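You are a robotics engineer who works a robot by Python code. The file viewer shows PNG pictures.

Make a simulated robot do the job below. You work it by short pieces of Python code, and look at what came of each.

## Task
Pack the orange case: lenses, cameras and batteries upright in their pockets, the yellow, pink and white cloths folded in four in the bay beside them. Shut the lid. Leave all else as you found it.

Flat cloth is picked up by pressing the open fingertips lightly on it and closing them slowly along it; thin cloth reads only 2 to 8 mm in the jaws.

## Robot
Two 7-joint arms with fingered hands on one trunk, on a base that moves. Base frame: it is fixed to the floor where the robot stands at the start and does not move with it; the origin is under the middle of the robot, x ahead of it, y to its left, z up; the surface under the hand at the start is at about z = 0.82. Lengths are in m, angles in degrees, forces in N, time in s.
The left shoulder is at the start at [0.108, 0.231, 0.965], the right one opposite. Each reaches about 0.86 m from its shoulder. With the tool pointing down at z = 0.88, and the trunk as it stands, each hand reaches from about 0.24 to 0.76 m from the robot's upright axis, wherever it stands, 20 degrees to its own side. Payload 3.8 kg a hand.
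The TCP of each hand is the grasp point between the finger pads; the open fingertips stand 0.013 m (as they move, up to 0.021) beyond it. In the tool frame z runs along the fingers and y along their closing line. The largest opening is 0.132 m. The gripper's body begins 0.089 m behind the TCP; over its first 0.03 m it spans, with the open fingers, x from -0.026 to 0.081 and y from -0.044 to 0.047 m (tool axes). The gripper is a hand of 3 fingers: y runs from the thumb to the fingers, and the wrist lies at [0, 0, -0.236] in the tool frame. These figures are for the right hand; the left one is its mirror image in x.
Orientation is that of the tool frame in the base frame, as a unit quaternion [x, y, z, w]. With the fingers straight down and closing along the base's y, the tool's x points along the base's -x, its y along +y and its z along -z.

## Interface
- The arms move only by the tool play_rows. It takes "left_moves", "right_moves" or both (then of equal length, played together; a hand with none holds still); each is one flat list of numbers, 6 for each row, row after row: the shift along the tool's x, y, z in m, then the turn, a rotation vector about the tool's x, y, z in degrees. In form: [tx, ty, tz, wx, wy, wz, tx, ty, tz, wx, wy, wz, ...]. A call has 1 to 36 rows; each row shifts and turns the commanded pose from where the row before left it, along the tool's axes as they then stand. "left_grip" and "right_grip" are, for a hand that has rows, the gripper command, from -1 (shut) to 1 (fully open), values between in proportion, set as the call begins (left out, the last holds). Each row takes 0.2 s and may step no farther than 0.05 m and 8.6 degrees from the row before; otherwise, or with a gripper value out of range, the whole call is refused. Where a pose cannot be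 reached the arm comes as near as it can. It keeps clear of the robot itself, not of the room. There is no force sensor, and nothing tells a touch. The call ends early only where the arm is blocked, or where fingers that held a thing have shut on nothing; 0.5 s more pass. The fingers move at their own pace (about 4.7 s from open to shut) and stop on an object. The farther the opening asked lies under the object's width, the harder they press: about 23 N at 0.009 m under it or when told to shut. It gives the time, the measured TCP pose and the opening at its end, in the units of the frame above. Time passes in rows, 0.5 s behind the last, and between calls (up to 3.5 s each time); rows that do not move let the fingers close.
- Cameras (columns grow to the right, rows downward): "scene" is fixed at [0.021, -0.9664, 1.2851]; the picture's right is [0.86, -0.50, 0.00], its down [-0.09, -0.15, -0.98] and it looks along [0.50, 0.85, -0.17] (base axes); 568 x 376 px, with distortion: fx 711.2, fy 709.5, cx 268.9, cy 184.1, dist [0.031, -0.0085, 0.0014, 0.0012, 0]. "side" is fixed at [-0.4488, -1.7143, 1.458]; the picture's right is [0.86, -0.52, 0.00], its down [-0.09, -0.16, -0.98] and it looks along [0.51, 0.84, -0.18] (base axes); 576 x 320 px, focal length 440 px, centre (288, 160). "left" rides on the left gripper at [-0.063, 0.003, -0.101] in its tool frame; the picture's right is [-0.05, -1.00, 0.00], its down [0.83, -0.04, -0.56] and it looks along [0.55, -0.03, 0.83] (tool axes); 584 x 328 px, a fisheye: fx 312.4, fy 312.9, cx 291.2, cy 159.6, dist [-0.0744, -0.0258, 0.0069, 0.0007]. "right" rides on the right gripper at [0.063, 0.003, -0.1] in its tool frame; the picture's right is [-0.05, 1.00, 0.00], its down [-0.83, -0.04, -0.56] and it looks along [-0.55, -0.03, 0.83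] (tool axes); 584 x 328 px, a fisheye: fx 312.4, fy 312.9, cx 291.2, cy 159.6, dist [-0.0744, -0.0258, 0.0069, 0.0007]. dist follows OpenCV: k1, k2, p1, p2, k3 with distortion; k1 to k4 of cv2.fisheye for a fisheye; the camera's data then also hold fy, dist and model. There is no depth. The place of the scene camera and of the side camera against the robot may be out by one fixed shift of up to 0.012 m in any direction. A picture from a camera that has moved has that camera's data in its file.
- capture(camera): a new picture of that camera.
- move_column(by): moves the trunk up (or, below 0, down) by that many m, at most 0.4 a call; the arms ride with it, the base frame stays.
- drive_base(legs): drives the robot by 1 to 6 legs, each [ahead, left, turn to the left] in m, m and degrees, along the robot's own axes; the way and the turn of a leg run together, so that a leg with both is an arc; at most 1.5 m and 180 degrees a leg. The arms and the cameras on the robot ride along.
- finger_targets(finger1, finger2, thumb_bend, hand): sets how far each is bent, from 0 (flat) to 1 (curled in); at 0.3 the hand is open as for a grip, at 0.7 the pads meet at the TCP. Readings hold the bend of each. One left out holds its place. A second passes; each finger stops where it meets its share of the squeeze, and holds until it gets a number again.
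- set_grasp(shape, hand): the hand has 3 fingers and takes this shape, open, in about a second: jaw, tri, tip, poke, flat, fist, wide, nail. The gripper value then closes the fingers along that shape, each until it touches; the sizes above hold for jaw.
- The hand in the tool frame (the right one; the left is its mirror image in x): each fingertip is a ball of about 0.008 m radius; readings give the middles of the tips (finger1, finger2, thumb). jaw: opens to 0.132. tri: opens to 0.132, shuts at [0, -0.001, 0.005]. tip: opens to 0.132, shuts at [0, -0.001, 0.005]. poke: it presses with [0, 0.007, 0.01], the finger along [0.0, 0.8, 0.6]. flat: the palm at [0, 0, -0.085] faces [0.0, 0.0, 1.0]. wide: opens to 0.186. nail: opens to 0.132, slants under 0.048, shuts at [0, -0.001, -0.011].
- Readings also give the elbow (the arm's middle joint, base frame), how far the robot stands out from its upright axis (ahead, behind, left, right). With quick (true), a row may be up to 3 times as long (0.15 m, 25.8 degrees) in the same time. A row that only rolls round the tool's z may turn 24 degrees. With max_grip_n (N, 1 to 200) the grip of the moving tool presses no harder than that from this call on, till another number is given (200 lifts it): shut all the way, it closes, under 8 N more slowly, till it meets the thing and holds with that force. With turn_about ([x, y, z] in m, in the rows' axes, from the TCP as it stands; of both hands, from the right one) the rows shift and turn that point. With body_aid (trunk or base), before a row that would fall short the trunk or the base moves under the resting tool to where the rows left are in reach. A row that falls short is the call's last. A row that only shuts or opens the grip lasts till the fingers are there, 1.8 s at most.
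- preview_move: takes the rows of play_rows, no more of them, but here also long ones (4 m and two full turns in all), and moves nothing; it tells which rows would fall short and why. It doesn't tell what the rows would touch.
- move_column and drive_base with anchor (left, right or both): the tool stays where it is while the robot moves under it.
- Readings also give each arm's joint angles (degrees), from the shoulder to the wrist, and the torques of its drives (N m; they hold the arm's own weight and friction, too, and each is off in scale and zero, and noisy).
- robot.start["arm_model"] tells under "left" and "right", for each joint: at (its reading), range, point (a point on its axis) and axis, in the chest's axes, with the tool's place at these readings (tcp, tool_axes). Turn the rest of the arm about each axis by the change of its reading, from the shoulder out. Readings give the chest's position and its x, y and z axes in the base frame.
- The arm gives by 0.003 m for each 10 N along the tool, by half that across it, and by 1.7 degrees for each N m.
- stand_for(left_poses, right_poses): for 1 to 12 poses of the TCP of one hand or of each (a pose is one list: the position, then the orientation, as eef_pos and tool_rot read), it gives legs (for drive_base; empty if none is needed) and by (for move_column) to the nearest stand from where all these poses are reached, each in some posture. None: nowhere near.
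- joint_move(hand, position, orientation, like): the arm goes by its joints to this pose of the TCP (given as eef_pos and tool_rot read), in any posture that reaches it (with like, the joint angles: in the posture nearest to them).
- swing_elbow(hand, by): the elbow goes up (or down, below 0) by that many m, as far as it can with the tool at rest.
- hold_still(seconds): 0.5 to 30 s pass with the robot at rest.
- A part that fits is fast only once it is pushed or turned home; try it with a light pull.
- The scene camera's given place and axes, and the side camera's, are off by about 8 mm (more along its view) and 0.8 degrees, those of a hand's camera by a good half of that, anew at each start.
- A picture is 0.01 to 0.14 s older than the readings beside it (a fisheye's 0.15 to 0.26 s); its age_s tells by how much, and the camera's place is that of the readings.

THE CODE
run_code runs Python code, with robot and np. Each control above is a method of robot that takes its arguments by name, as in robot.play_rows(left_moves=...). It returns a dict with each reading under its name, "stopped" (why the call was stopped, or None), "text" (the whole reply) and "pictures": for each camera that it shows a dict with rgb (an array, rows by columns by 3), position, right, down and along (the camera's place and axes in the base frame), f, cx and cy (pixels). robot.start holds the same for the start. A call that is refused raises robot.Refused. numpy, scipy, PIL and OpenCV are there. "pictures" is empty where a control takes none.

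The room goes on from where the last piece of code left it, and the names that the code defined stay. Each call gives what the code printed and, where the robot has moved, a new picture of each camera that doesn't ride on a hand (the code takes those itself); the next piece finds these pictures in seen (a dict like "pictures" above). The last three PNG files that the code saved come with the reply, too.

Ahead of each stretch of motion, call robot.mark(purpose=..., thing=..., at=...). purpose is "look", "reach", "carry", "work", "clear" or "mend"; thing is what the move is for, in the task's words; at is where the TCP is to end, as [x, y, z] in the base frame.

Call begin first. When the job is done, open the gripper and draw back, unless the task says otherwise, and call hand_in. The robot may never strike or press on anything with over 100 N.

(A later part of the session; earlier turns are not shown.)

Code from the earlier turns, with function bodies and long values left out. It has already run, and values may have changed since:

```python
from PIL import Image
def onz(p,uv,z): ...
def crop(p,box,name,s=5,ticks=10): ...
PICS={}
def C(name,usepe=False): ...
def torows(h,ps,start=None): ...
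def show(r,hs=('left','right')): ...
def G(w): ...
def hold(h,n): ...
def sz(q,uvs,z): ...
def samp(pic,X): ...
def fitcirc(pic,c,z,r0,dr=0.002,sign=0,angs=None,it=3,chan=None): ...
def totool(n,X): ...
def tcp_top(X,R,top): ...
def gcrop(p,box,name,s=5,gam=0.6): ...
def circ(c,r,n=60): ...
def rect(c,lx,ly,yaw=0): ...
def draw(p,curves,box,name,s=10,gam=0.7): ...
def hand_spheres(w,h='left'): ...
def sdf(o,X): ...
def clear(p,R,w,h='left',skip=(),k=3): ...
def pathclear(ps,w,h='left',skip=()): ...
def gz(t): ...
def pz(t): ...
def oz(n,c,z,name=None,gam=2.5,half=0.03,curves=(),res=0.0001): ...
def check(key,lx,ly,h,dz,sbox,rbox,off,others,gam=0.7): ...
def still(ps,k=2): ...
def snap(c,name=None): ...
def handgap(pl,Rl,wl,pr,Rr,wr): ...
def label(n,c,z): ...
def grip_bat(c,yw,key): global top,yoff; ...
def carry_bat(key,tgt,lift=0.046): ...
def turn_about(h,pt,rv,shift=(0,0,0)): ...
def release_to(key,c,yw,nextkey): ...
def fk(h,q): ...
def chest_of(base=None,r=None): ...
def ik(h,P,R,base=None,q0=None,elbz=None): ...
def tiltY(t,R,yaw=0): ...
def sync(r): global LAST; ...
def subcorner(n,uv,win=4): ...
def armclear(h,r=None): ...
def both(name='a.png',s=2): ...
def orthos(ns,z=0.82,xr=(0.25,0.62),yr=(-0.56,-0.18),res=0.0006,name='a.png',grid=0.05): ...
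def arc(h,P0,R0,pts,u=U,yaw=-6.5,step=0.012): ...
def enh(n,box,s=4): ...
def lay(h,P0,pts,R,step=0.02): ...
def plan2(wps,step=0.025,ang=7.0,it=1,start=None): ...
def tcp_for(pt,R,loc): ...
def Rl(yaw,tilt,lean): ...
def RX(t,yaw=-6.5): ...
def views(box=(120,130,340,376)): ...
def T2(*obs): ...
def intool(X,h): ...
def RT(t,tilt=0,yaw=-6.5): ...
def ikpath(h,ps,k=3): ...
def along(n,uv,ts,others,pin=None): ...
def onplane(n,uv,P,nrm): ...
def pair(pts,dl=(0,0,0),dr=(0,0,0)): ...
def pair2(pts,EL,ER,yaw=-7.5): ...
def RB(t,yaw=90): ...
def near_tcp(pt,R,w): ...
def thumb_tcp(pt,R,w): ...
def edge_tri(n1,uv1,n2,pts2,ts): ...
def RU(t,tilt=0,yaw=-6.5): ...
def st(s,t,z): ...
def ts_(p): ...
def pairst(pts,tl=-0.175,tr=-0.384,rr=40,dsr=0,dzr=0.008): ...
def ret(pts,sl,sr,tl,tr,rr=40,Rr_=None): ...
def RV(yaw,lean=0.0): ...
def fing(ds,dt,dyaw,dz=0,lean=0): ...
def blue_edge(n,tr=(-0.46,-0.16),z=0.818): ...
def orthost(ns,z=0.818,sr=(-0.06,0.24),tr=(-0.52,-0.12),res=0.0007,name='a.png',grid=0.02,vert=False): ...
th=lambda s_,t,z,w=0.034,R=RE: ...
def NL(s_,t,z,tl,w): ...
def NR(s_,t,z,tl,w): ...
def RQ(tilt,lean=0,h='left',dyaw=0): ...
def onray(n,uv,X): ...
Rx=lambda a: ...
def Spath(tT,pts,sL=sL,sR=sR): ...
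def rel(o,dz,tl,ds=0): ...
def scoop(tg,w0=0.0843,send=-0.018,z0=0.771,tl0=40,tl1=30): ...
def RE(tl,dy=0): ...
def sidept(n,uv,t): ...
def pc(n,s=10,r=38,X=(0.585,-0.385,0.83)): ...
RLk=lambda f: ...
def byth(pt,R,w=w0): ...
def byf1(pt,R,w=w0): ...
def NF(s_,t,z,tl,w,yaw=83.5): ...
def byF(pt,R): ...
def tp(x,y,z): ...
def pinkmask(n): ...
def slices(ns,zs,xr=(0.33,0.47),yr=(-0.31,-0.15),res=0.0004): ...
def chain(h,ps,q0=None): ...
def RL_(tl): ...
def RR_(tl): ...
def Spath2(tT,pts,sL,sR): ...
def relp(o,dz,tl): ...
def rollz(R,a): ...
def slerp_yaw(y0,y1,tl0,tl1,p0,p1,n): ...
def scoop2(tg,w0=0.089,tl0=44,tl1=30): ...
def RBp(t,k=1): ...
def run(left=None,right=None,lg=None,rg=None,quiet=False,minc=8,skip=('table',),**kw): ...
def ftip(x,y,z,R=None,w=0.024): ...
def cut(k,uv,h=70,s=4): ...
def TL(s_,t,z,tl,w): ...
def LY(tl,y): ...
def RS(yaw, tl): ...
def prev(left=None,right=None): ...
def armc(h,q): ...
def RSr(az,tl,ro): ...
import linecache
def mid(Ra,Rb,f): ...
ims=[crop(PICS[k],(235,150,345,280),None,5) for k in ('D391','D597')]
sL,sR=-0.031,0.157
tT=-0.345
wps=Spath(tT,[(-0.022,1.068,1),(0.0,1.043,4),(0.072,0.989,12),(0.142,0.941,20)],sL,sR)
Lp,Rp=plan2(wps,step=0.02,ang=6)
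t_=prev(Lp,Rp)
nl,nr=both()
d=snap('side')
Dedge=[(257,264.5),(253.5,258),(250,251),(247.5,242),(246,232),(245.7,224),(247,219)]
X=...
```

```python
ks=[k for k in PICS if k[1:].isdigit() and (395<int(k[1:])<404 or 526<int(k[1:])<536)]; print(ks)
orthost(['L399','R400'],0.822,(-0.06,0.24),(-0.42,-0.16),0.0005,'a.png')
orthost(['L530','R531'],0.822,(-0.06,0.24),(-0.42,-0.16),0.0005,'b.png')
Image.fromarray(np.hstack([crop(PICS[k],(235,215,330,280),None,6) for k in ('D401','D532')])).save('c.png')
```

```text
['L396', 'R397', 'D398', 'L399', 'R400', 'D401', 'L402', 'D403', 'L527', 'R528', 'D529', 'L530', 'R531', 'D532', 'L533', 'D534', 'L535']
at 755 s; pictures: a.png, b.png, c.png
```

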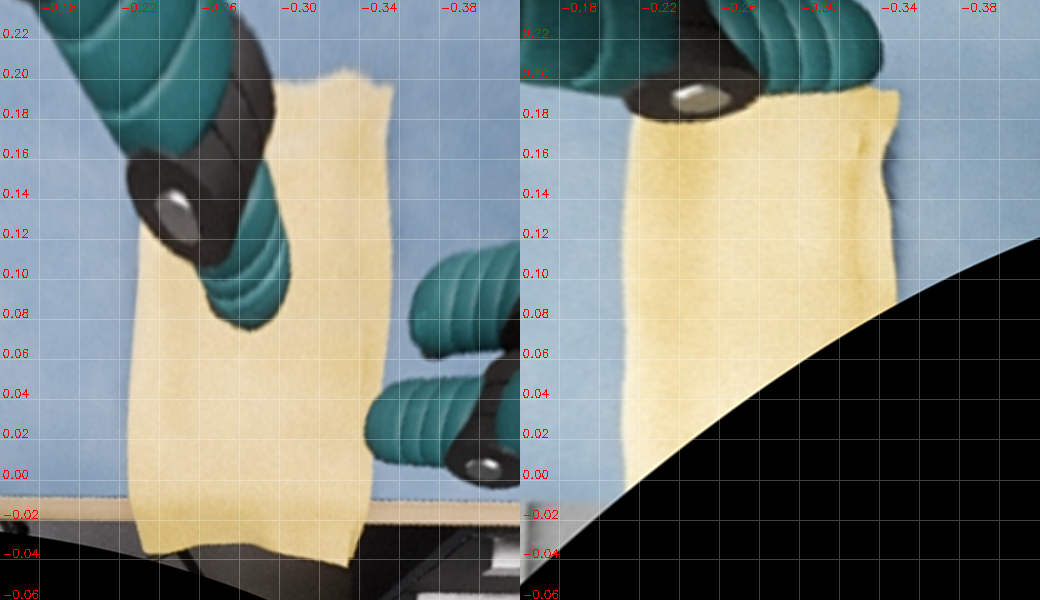

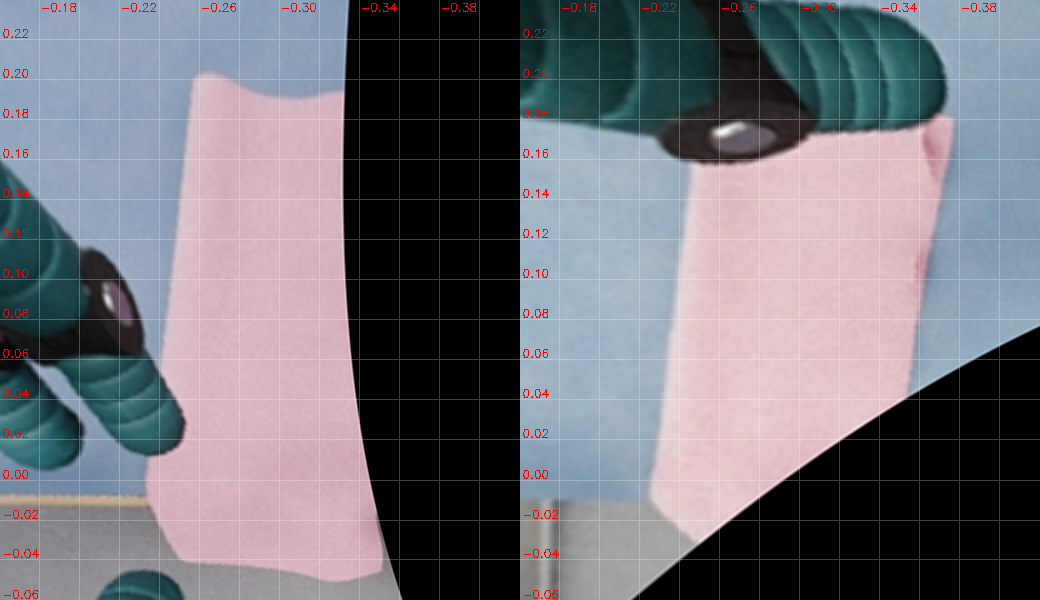

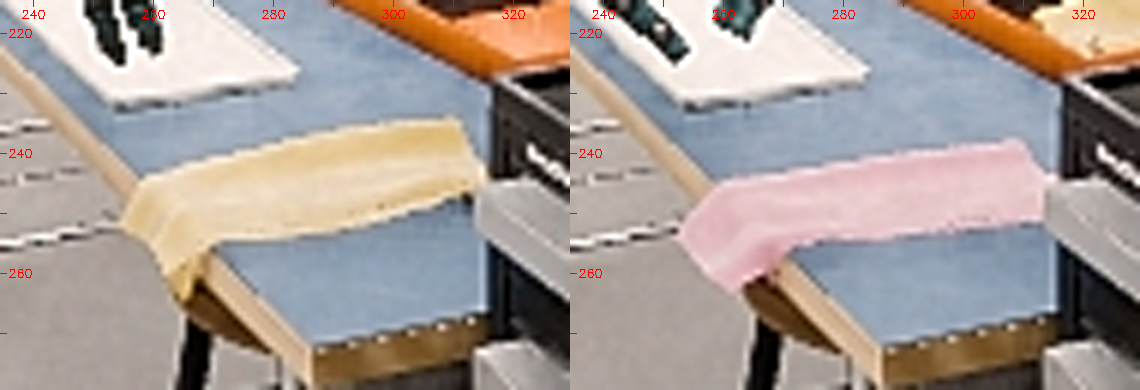

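```python
tE=-0.308
sLe,sRe=-0.042,0.148
pts=[(0.090,0.923,22,0.3),(0.060,0.903,24,0.6),(0.031,0.878,27,0.85),(0.008,0.855,30,1),(0,0.843,30,1)]
wps=[(st(sL+(sLe-sL)*f,tE+o,z),RQ(tl,4),st(sR+(sRe-sR)*f,tE+o-0.001,z+0.003),RQ(tl,9,'right')) for o,z,tl,f in pts]
Lp,Rp=plan2(wps,step=0.016,ang=6)
print(len(Lp),min(handgap(a,A_,0,b,B_,0) for (a,A_),(b,B_) in zip(Lp,Rp)),pathclear(Rp,0,'right'),pathclear(Lp,0,'left'))
t_=prev(Lp,Rp); print(t_[:60]); assert t_.startswith('every row')
robot.mark(purpose='work',thing='white cloth: first fold',at=list(map(float,Lp[-1][0])))
r=run(left=still(Lp,1),right=still(Rp,1))
nl,nr=both(); d=snap('side'); Image.fromarray(crop(PICS[d],(235,195,330,280),None,10)).save('b.png')
orthost([nl,nr],0.822,(-0.08,0.22),(-0.42,-0.16),0.0005,'c.png')
```

```text
11 0.031113856751225598 [('table', 12.6), ('chest', 83.2), ('shelf', 94.5), ('wallF', 123.0)] [('table', 29.8), ('tray', 142.9), ('chest', 154.7), ('shelf', 257.8)]
every row is in reach
left fingertips at the last pose, as n
left pos [ 0.2516 -0.3392  0.8429] err mm [ 0.1 -0.6 -0.1] deg 0.2 w 0.0 bend [0.74, 0.71, 0.7] elb [0.267, -0.1962, 1.1919] q [136.5, 10.1, -104.4, 88.9, 112.6, -89.1, 9.8]
right pos [ 0.4391 -0.3593  0.8479] err mm [-1.1  1.8  1.9] deg 0.1 w 0.0 bend [0.71, 0.71, 0.7] elb [0.1911, -0.6929, 1.0509] q [92.4, 55.6, -63.5, 96.7, 91.5, -60.6, -35.5]
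t 757.9 stopped None chest [-0.0728, -0.2523, 1.0927] base [-0.1091, -0.2449, -8.0]
pic L601
pic R602
pic D603
at 758 s; pictures: scene, side, a.png, b.png, c.png
```

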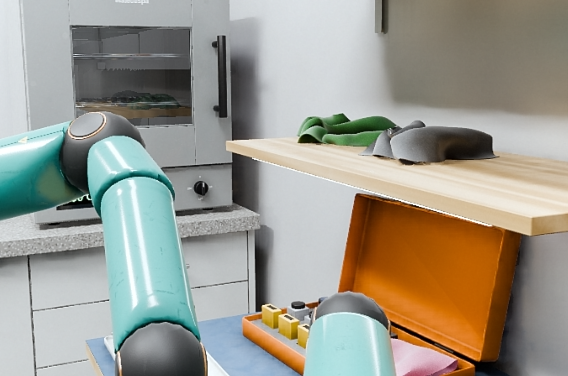

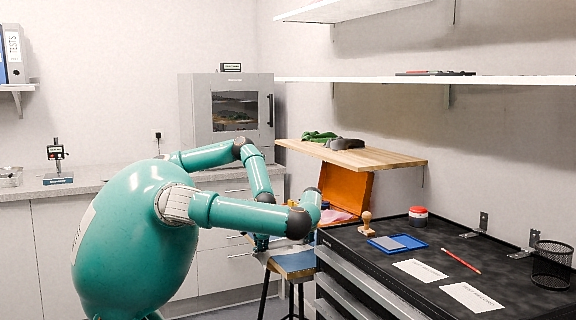

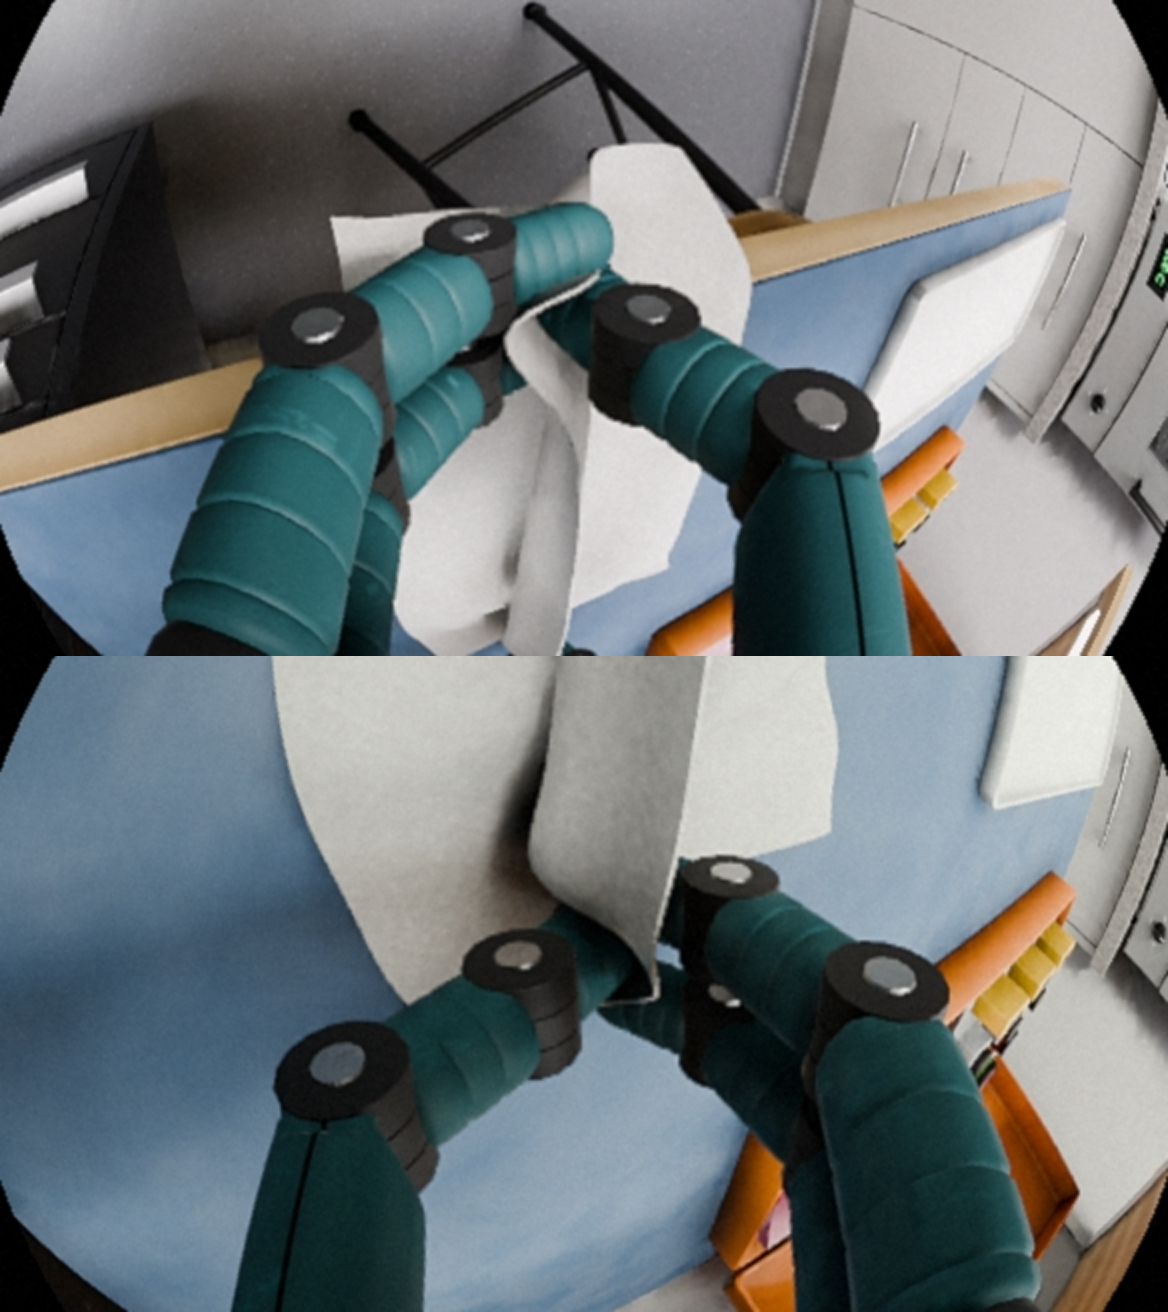

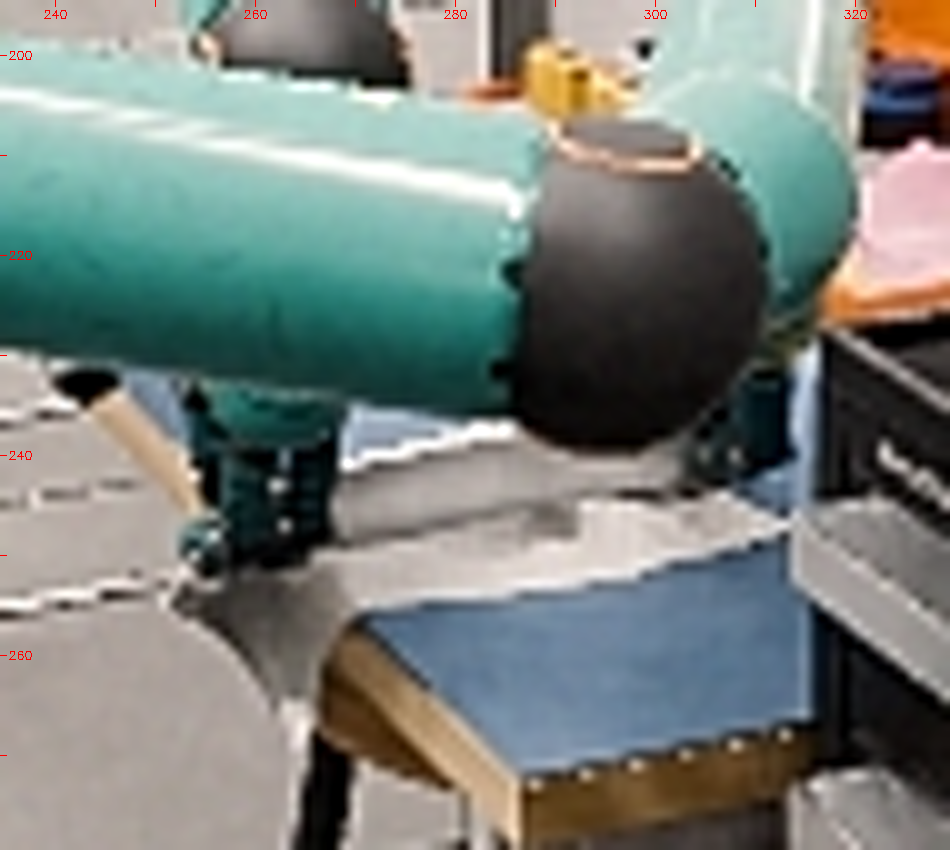

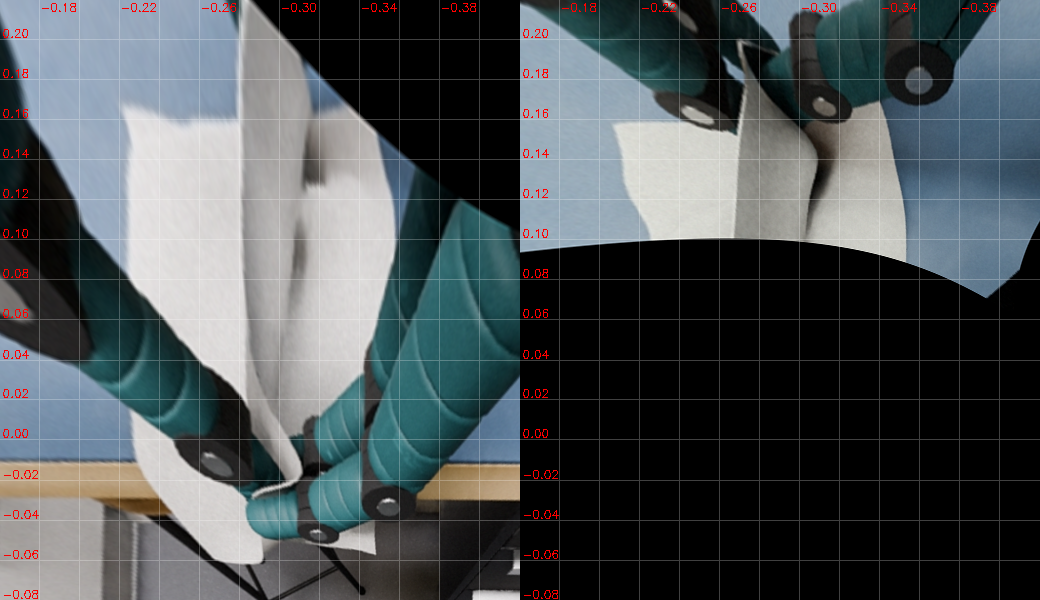

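```python
tE=-0.323
wps=[(st(sLe,tE+0.002,0.841),RQ(32,4),st(sRe,tE-0.002,0.845),RQ(31,9,'right'))]
Lp,Rp=plan2(wps,step=0.008,ang=6)
print(len(Lp),pathclear(Rp,0,'right'))
r=run(left=still(Lp,1),right=still(Rp,1))
nl,nr=both(); d=snap('side'); Image.fromarray(crop(PICS[d],(235,215,330,280),None,10)).save('b.png')
orthost([nl,nr],0.822,(-0.08,0.22),(-0.42,-0.16),0.0005,'c.png')
```

```text
2 [('table', 11.5), ('chest', 65.6), ('shelf', 127.2), ('stamp', 131.1)]
left pos [ 0.2504 -0.3513  0.8406] err mm [ 0.4  0.3 -0.4] deg 0.2 w 0.0 bend [0.73, 0.71, 0.7] elb [0.257, -0.2142, 1.185] q [136.8, 6.3, -105.2, 83.7, 114.2, -91.0, 7.9]
right pos [ 0.4371 -0.3749  0.8467] err mm [-1.2  2.1  1.7] deg 0.4 w 0.0 bend [0.71, 0.71, 0.7] elb [0.1811, -0.704, 1.0491] q [90.8, 57.9, -62.3, 97.3, 93.2, -60.1, -37.9]
t 759.1 stopped None chest [-0.0727, -0.2522, 1.0921] base [-0.1091, -0.2448, -8.0]
pic L604
pic R605
pic D606
at 760 s; pictures: scene, side, a.png, b.png, c.png
```

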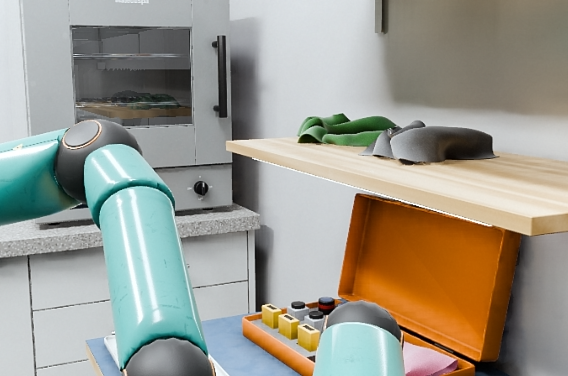

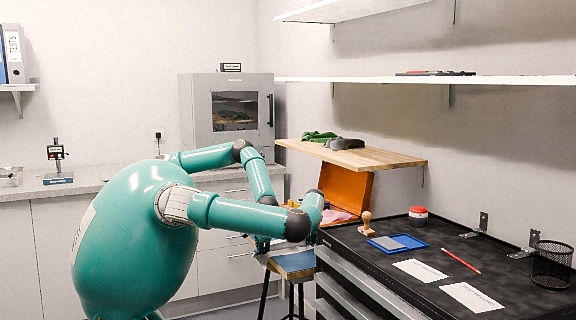

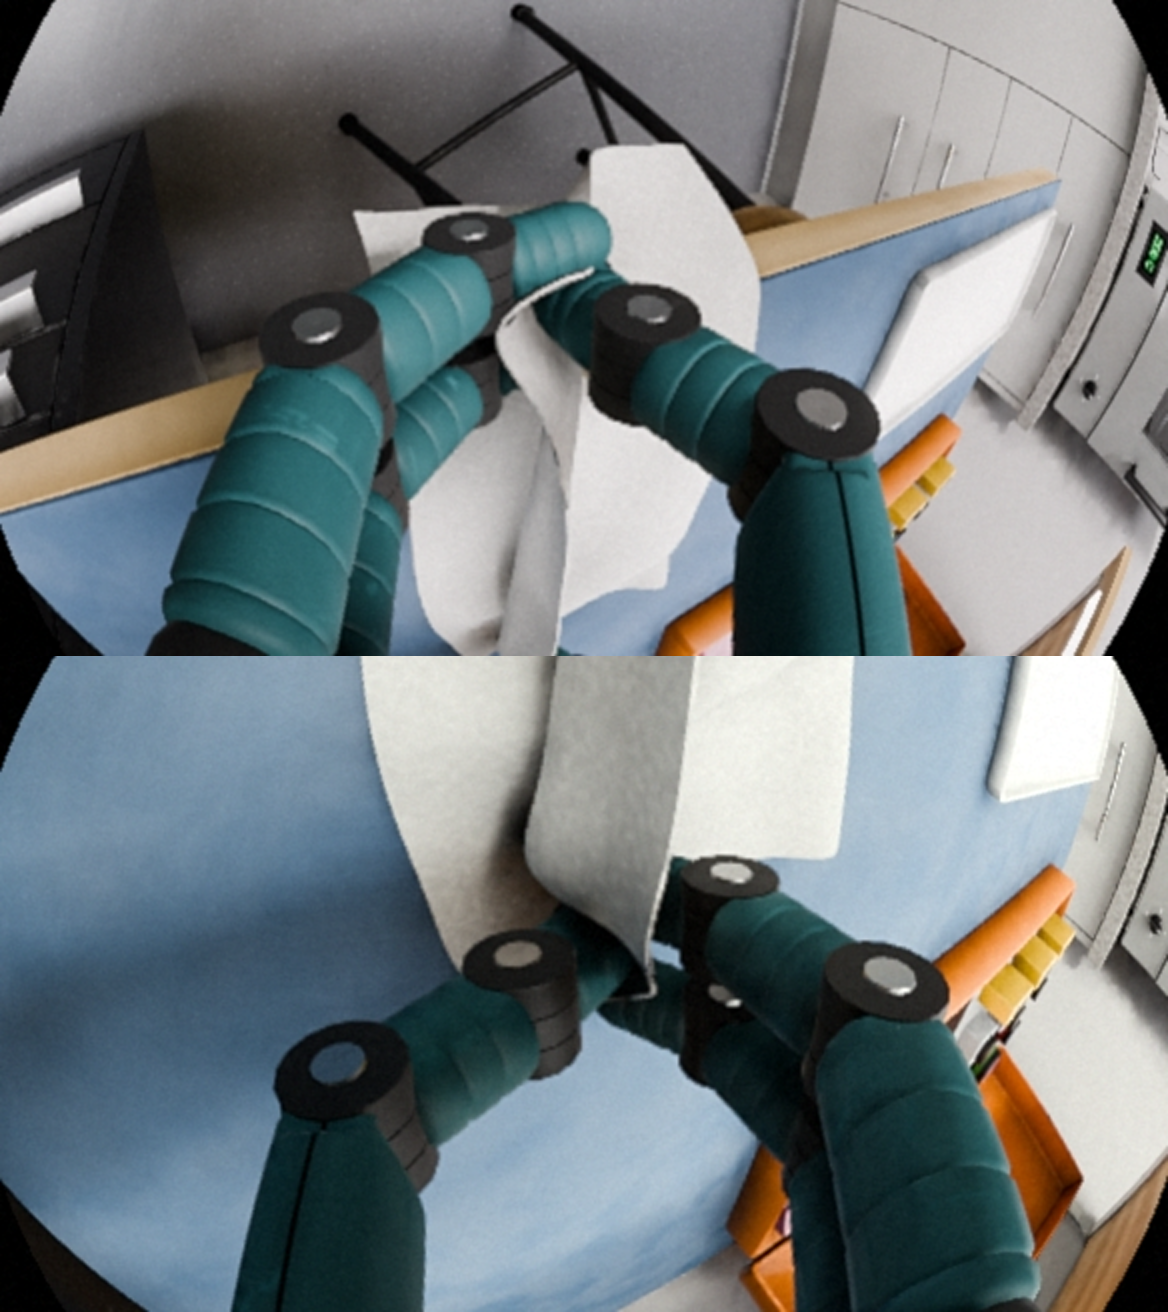

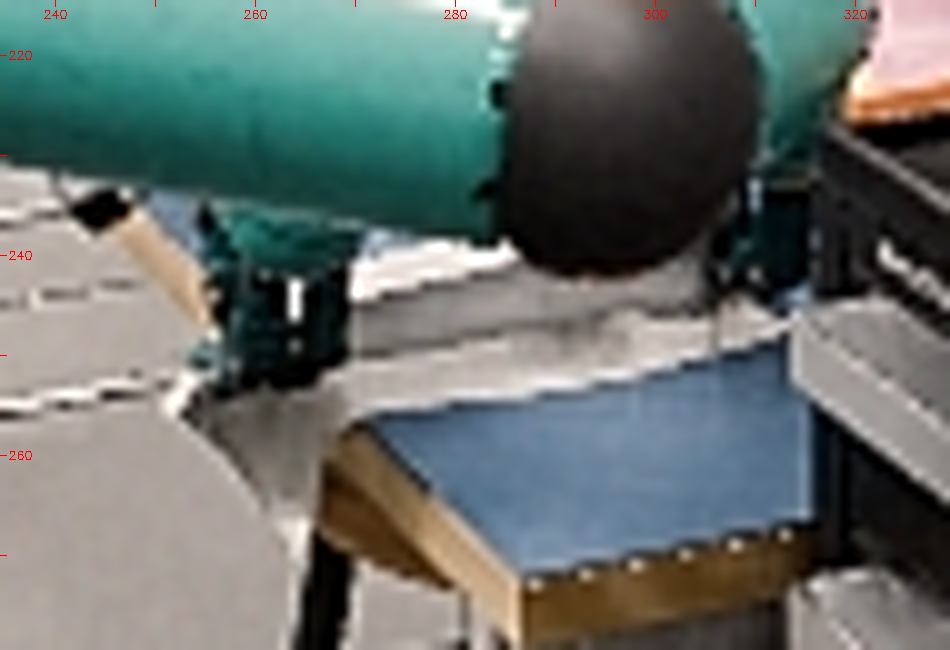

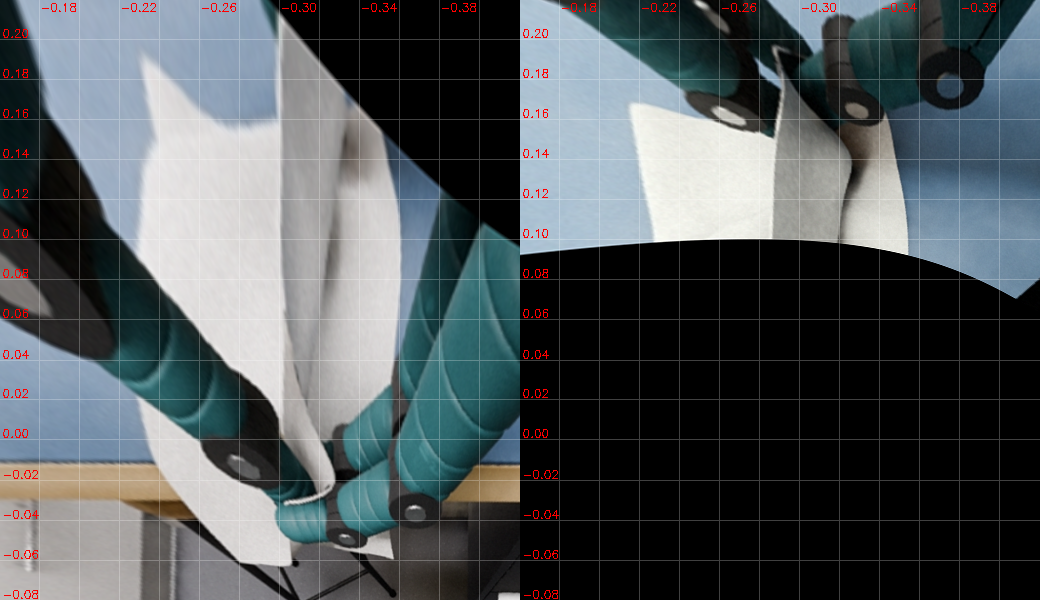

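```python
def relw(o,dz,tl): return (st(sLe,tE+0.002+o,0.841+dz),RQ(tl,4),st(sRe,tE-0.002+o,0.845+dz),RQ(tl-1,9,'right'))
wps=[relw(-0.012,0.003,32)+(0.008,),relw(-0.03,0.011,31)+(0.011,),relw(-0.05,0.035,28)+(0.017,)]
wps+=[(st(-0.048,-0.345,0.925),RQ(16,8,'left',-8),st(0.138,-0.425,0.965),RQ(18,9,'right',10),0.03),
      (st(-0.055,-0.30,0.95),RQ(2,14,'left',-26),st(0.10,-0.49,1.03),RQ(10,9,'right',24),0.03)]
Lp,Rp=plan2(wps,ang=7.5)
print(len(Lp),[round(handgap(a,A_,0.024,b,B_,0.024),3) for (a,A_),(b,B_) in zip(Lp,Rp)],pathclear(Rp,0.024,'right'),pathclear(Lp,0.024,'left'))
Lp=hold('left',4)+Lp; Rp=hold('right',4)+Rp
t_=prev(Lp,Rp); print(t_[:60]); assert t_.startswith('every row')
print(pathclear(Rp,0.024,'right',('table',)))
```

```text
14 [0.033, 0.033, 0.033, 0.033, 0.033, 0.032, 0.037, 0.047, 0.061, 0.078, 0.103, 0.115, 0.129, 0.148] [('table', 6.9), ('chest', 32.3), ('stamp', 90.6), ('shelf', 97.1)] [('table', 26.7), ('chest', 126.6), ('tray', 208.3), ('stamp', 238.1)]
every row is in reach
left fingertips at the last pose, as n
[('chest', 32.3), ('stamp', 90.6), ('shelf', 97.1), ('wallF', 148.8)]
at 762 s; pictures: scene, side
```

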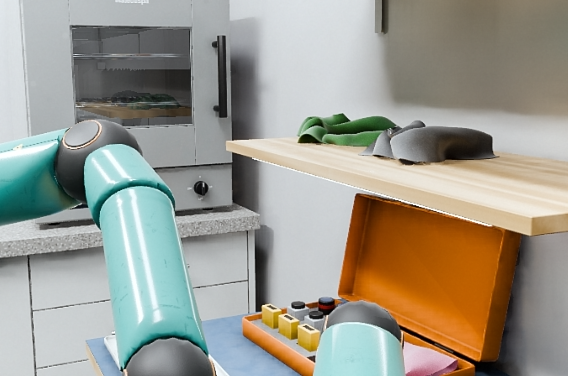

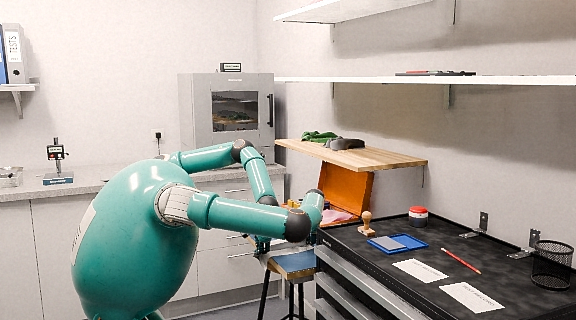

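```python
Rp=[(p+np.array([0,0,dz]),R) for (p,R),dz in zip(Rp,[0.002,0.004,0.004,0.004,0.004,0.003,0.002,0.001]+[0]*20)]
print(pathclear(Rp,0.024,'right'))
robot.mark(purpose='clear',thing='white cloth',at=list(map(float,Lp[-1][0])))
r=run(left=still(Lp,2),right=still(Rp,2),lg=G(0.024),rg=G(0.024))
nl,nr=both(); d=snap('side'); Image.fromarray(crop(PICS[d],(235,215,330,280),None,10)).save('b.png')
orthost([nl,nr],0.822,(-0.08,0.22),(-0.42,-0.16),0.0005,'c.png')
```

```text
[('table', 7.4), ('chest', 32.3), ('stamp', 90.6), ('shelf', 97.1)]
left pos [ 0.2393 -0.3292  0.9497] err mm [-0.2  0.  -0.3] deg 0.2 w 0.0245 bend [0.63, 0.63, 0.63] elb [0.2781, -0.065, 1.2769] q [144.4, 36.7, -91.2, 120.8, 101.9, -75.2, -3.0]
right pos [ 0.3717 -0.5348  1.0314] err mm [-0.3  0.8  1.4] deg 0.3 w 0.026 bend [0.62, 0.63, 0.62] elb [0.114, -0.7558, 1.1681] q [108.6, 79.0, -55.9, 104.1, 104.5, -93.2, -62.0]
t 766.5 stopped None chest [-0.0727, -0.2524, 1.0929] base [-0.1091, -0.2449, -8.0]
pic L607
pic R608
pic D609
at 766 s; pictures: scene, side, a.png, b.png, c.png
```

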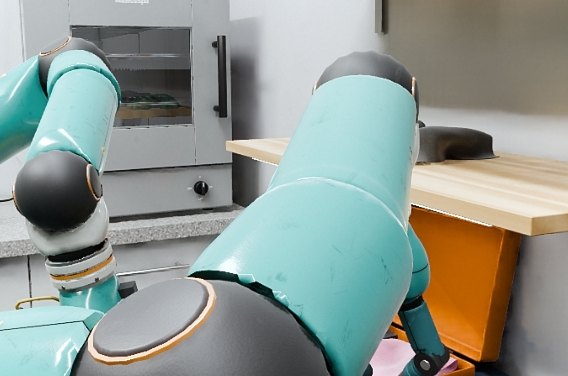

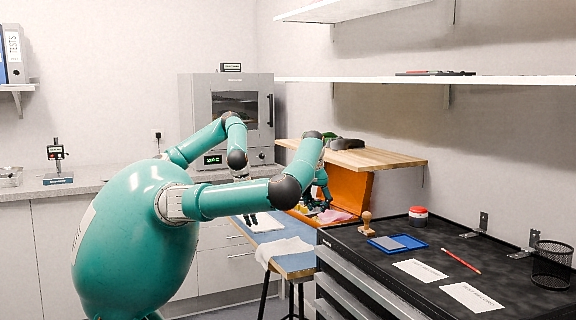

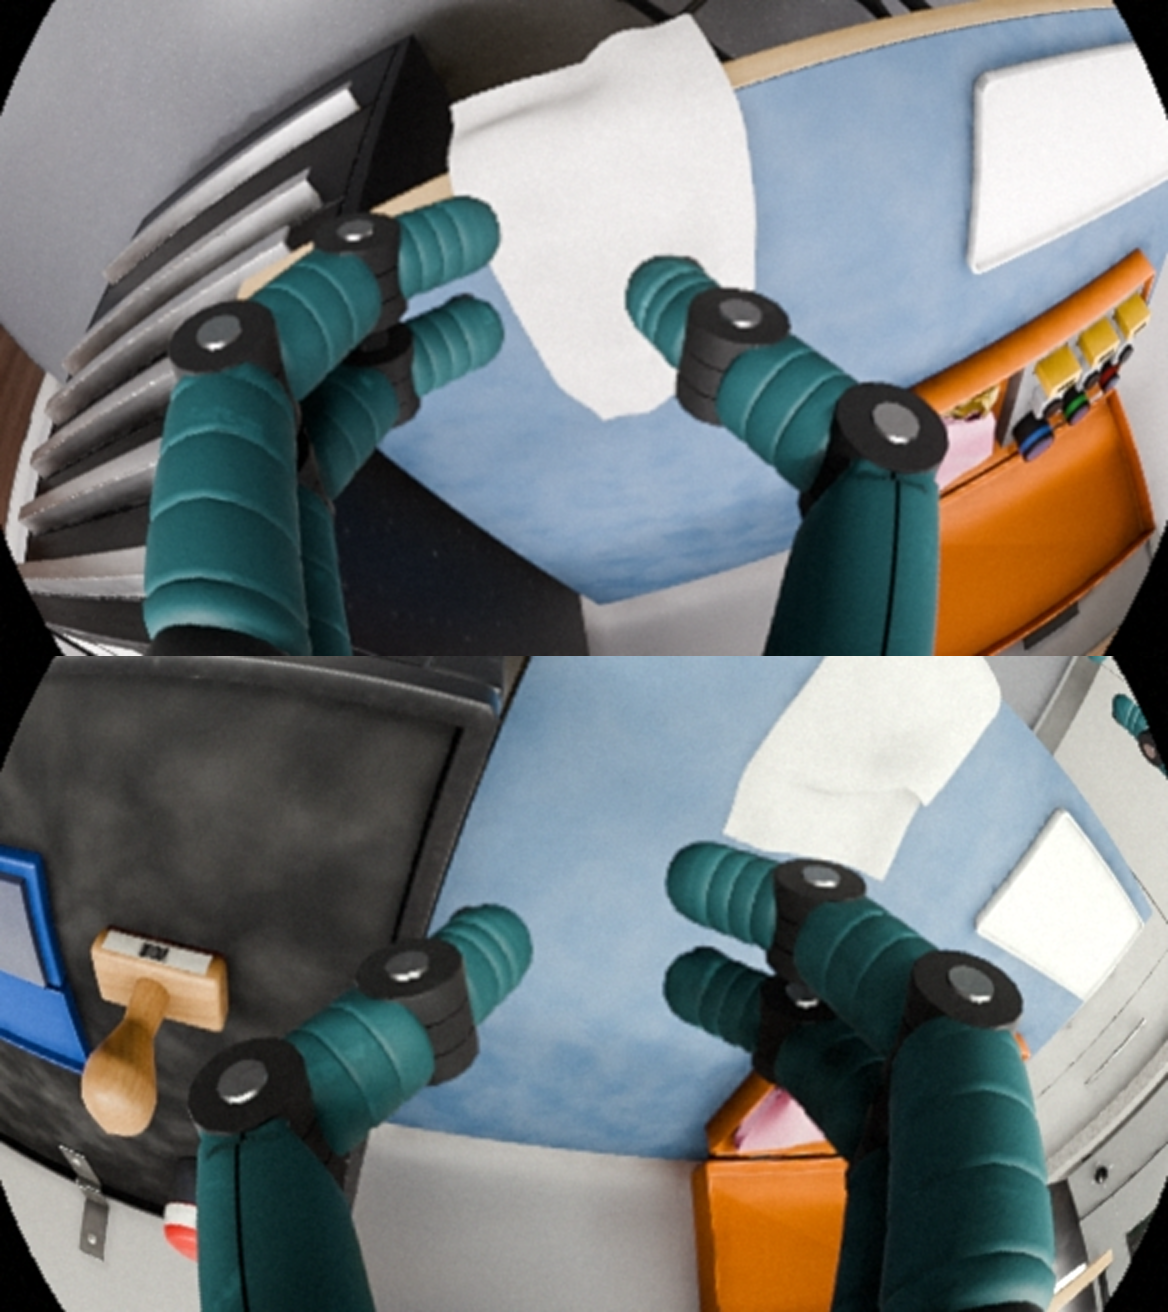

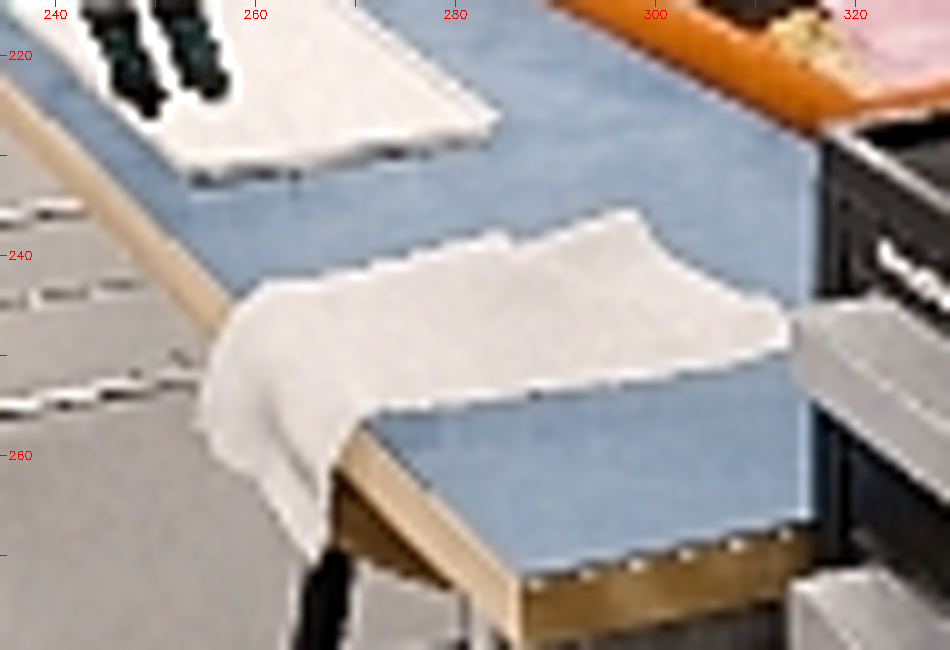

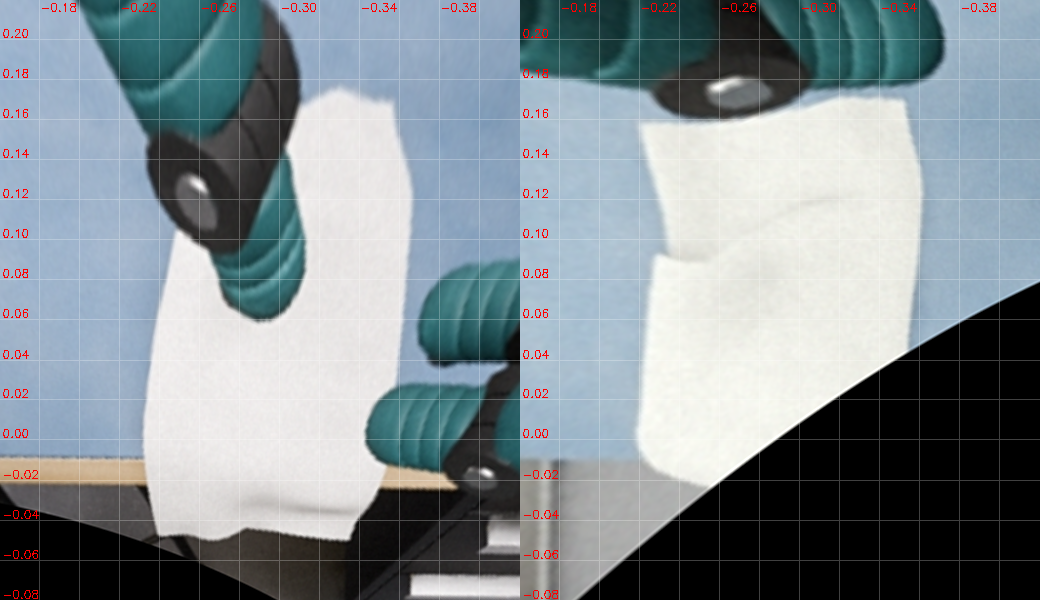

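```python
ims=[PICS[snap('side')]['rgb'].astype(float) for _ in range(5)]
q=dict(PICS['D609']); q['rgb']=np.mean(ims,0); PICS['Davg']=q
Image.fromarray(enh('Davg',(245,235,285,280),20)).save('a.png')
Image.fromarray(enh('L607',(205,0,400,120),6)).save('b.png')
X=T2(('L607',(226,52)),('D609',(265.5,271))); print(ts_(X))
X=T2(('L607',(345,7)),('D609',(254.5,256))); print(ts_(X))
Dedge=[(254.5,256),(256,259.5),(260,262.5),(262,266),(265.5,271)]
for uv in [(330,12),(312,15),(300,23),(290,32),(270,38),(250,44)]:
    X=edge_tri('L607',uv,'D609',Dedge,np.arange(0.15,0.40,0.001)); print('   ',ts_(X).round(4))
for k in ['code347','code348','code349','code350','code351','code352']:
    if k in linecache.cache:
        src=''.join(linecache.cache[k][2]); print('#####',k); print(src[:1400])
```

```text
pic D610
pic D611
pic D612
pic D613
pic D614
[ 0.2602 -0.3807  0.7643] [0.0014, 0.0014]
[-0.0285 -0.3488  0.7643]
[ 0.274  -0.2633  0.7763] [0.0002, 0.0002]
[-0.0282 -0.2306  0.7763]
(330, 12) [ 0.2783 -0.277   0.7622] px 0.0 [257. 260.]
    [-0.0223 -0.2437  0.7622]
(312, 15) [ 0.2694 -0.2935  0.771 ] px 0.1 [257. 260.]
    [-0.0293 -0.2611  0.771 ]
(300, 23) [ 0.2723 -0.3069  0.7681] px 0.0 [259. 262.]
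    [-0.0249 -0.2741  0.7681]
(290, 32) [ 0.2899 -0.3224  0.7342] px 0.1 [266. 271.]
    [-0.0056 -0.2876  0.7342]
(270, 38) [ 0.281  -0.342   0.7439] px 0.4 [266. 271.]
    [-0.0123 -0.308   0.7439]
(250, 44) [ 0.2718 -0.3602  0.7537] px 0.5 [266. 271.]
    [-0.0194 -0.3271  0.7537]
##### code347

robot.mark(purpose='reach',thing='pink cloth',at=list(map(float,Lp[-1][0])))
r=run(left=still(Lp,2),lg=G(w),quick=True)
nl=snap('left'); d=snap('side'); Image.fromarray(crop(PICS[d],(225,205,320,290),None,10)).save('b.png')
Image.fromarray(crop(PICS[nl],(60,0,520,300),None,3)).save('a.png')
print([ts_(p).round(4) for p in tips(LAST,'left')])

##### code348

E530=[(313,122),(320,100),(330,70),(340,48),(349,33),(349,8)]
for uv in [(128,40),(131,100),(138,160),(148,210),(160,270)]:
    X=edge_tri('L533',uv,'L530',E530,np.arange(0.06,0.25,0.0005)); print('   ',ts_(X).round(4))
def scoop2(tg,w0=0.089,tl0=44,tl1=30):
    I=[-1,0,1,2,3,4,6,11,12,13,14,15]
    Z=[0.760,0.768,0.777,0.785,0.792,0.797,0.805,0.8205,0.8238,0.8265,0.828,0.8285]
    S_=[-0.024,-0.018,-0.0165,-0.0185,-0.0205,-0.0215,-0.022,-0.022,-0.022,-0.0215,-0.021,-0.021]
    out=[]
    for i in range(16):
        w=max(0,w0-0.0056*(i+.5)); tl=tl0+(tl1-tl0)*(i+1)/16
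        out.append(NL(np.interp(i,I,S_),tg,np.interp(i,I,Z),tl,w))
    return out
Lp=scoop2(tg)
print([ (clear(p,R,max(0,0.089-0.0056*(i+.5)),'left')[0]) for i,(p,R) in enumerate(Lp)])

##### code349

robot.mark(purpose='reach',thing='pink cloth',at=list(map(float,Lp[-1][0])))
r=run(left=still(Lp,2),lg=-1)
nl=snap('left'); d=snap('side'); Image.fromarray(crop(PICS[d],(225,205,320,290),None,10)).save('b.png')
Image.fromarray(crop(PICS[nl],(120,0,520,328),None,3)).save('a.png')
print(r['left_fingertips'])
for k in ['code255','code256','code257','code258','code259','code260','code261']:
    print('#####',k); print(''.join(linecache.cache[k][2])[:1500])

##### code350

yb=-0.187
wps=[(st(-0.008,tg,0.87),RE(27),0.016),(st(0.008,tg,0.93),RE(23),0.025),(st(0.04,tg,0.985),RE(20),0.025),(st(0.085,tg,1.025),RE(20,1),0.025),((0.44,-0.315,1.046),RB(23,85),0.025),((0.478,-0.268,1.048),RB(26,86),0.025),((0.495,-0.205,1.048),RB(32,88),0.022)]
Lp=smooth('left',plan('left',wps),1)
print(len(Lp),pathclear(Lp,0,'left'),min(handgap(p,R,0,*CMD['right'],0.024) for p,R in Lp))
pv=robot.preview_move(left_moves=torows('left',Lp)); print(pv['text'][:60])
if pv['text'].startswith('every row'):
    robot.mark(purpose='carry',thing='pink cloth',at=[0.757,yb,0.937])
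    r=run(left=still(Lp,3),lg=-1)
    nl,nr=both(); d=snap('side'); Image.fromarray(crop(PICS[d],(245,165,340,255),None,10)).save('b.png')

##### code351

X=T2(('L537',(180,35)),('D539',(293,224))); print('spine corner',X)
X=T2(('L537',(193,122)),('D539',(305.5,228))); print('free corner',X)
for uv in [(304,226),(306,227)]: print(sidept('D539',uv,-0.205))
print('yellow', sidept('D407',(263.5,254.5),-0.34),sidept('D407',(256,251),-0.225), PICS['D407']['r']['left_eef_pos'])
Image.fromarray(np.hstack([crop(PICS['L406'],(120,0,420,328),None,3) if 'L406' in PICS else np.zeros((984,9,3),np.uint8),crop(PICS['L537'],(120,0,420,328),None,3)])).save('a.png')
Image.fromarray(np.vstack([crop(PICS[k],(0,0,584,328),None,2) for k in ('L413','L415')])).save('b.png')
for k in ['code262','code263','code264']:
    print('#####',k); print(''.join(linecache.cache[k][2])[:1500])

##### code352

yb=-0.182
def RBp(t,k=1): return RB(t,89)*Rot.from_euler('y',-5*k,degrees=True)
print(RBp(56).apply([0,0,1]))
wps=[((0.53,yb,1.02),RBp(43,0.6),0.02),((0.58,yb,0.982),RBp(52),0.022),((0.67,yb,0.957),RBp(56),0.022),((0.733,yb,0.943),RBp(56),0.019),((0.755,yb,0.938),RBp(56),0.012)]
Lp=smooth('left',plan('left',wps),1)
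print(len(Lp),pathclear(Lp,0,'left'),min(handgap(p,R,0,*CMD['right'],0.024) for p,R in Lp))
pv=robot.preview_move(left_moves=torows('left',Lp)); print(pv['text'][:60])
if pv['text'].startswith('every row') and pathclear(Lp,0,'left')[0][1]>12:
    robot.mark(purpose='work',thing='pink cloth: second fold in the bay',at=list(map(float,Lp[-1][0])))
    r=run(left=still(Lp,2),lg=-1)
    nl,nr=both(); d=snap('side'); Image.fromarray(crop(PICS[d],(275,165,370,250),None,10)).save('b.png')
at 766 s; pictures: a.png, b.png
```

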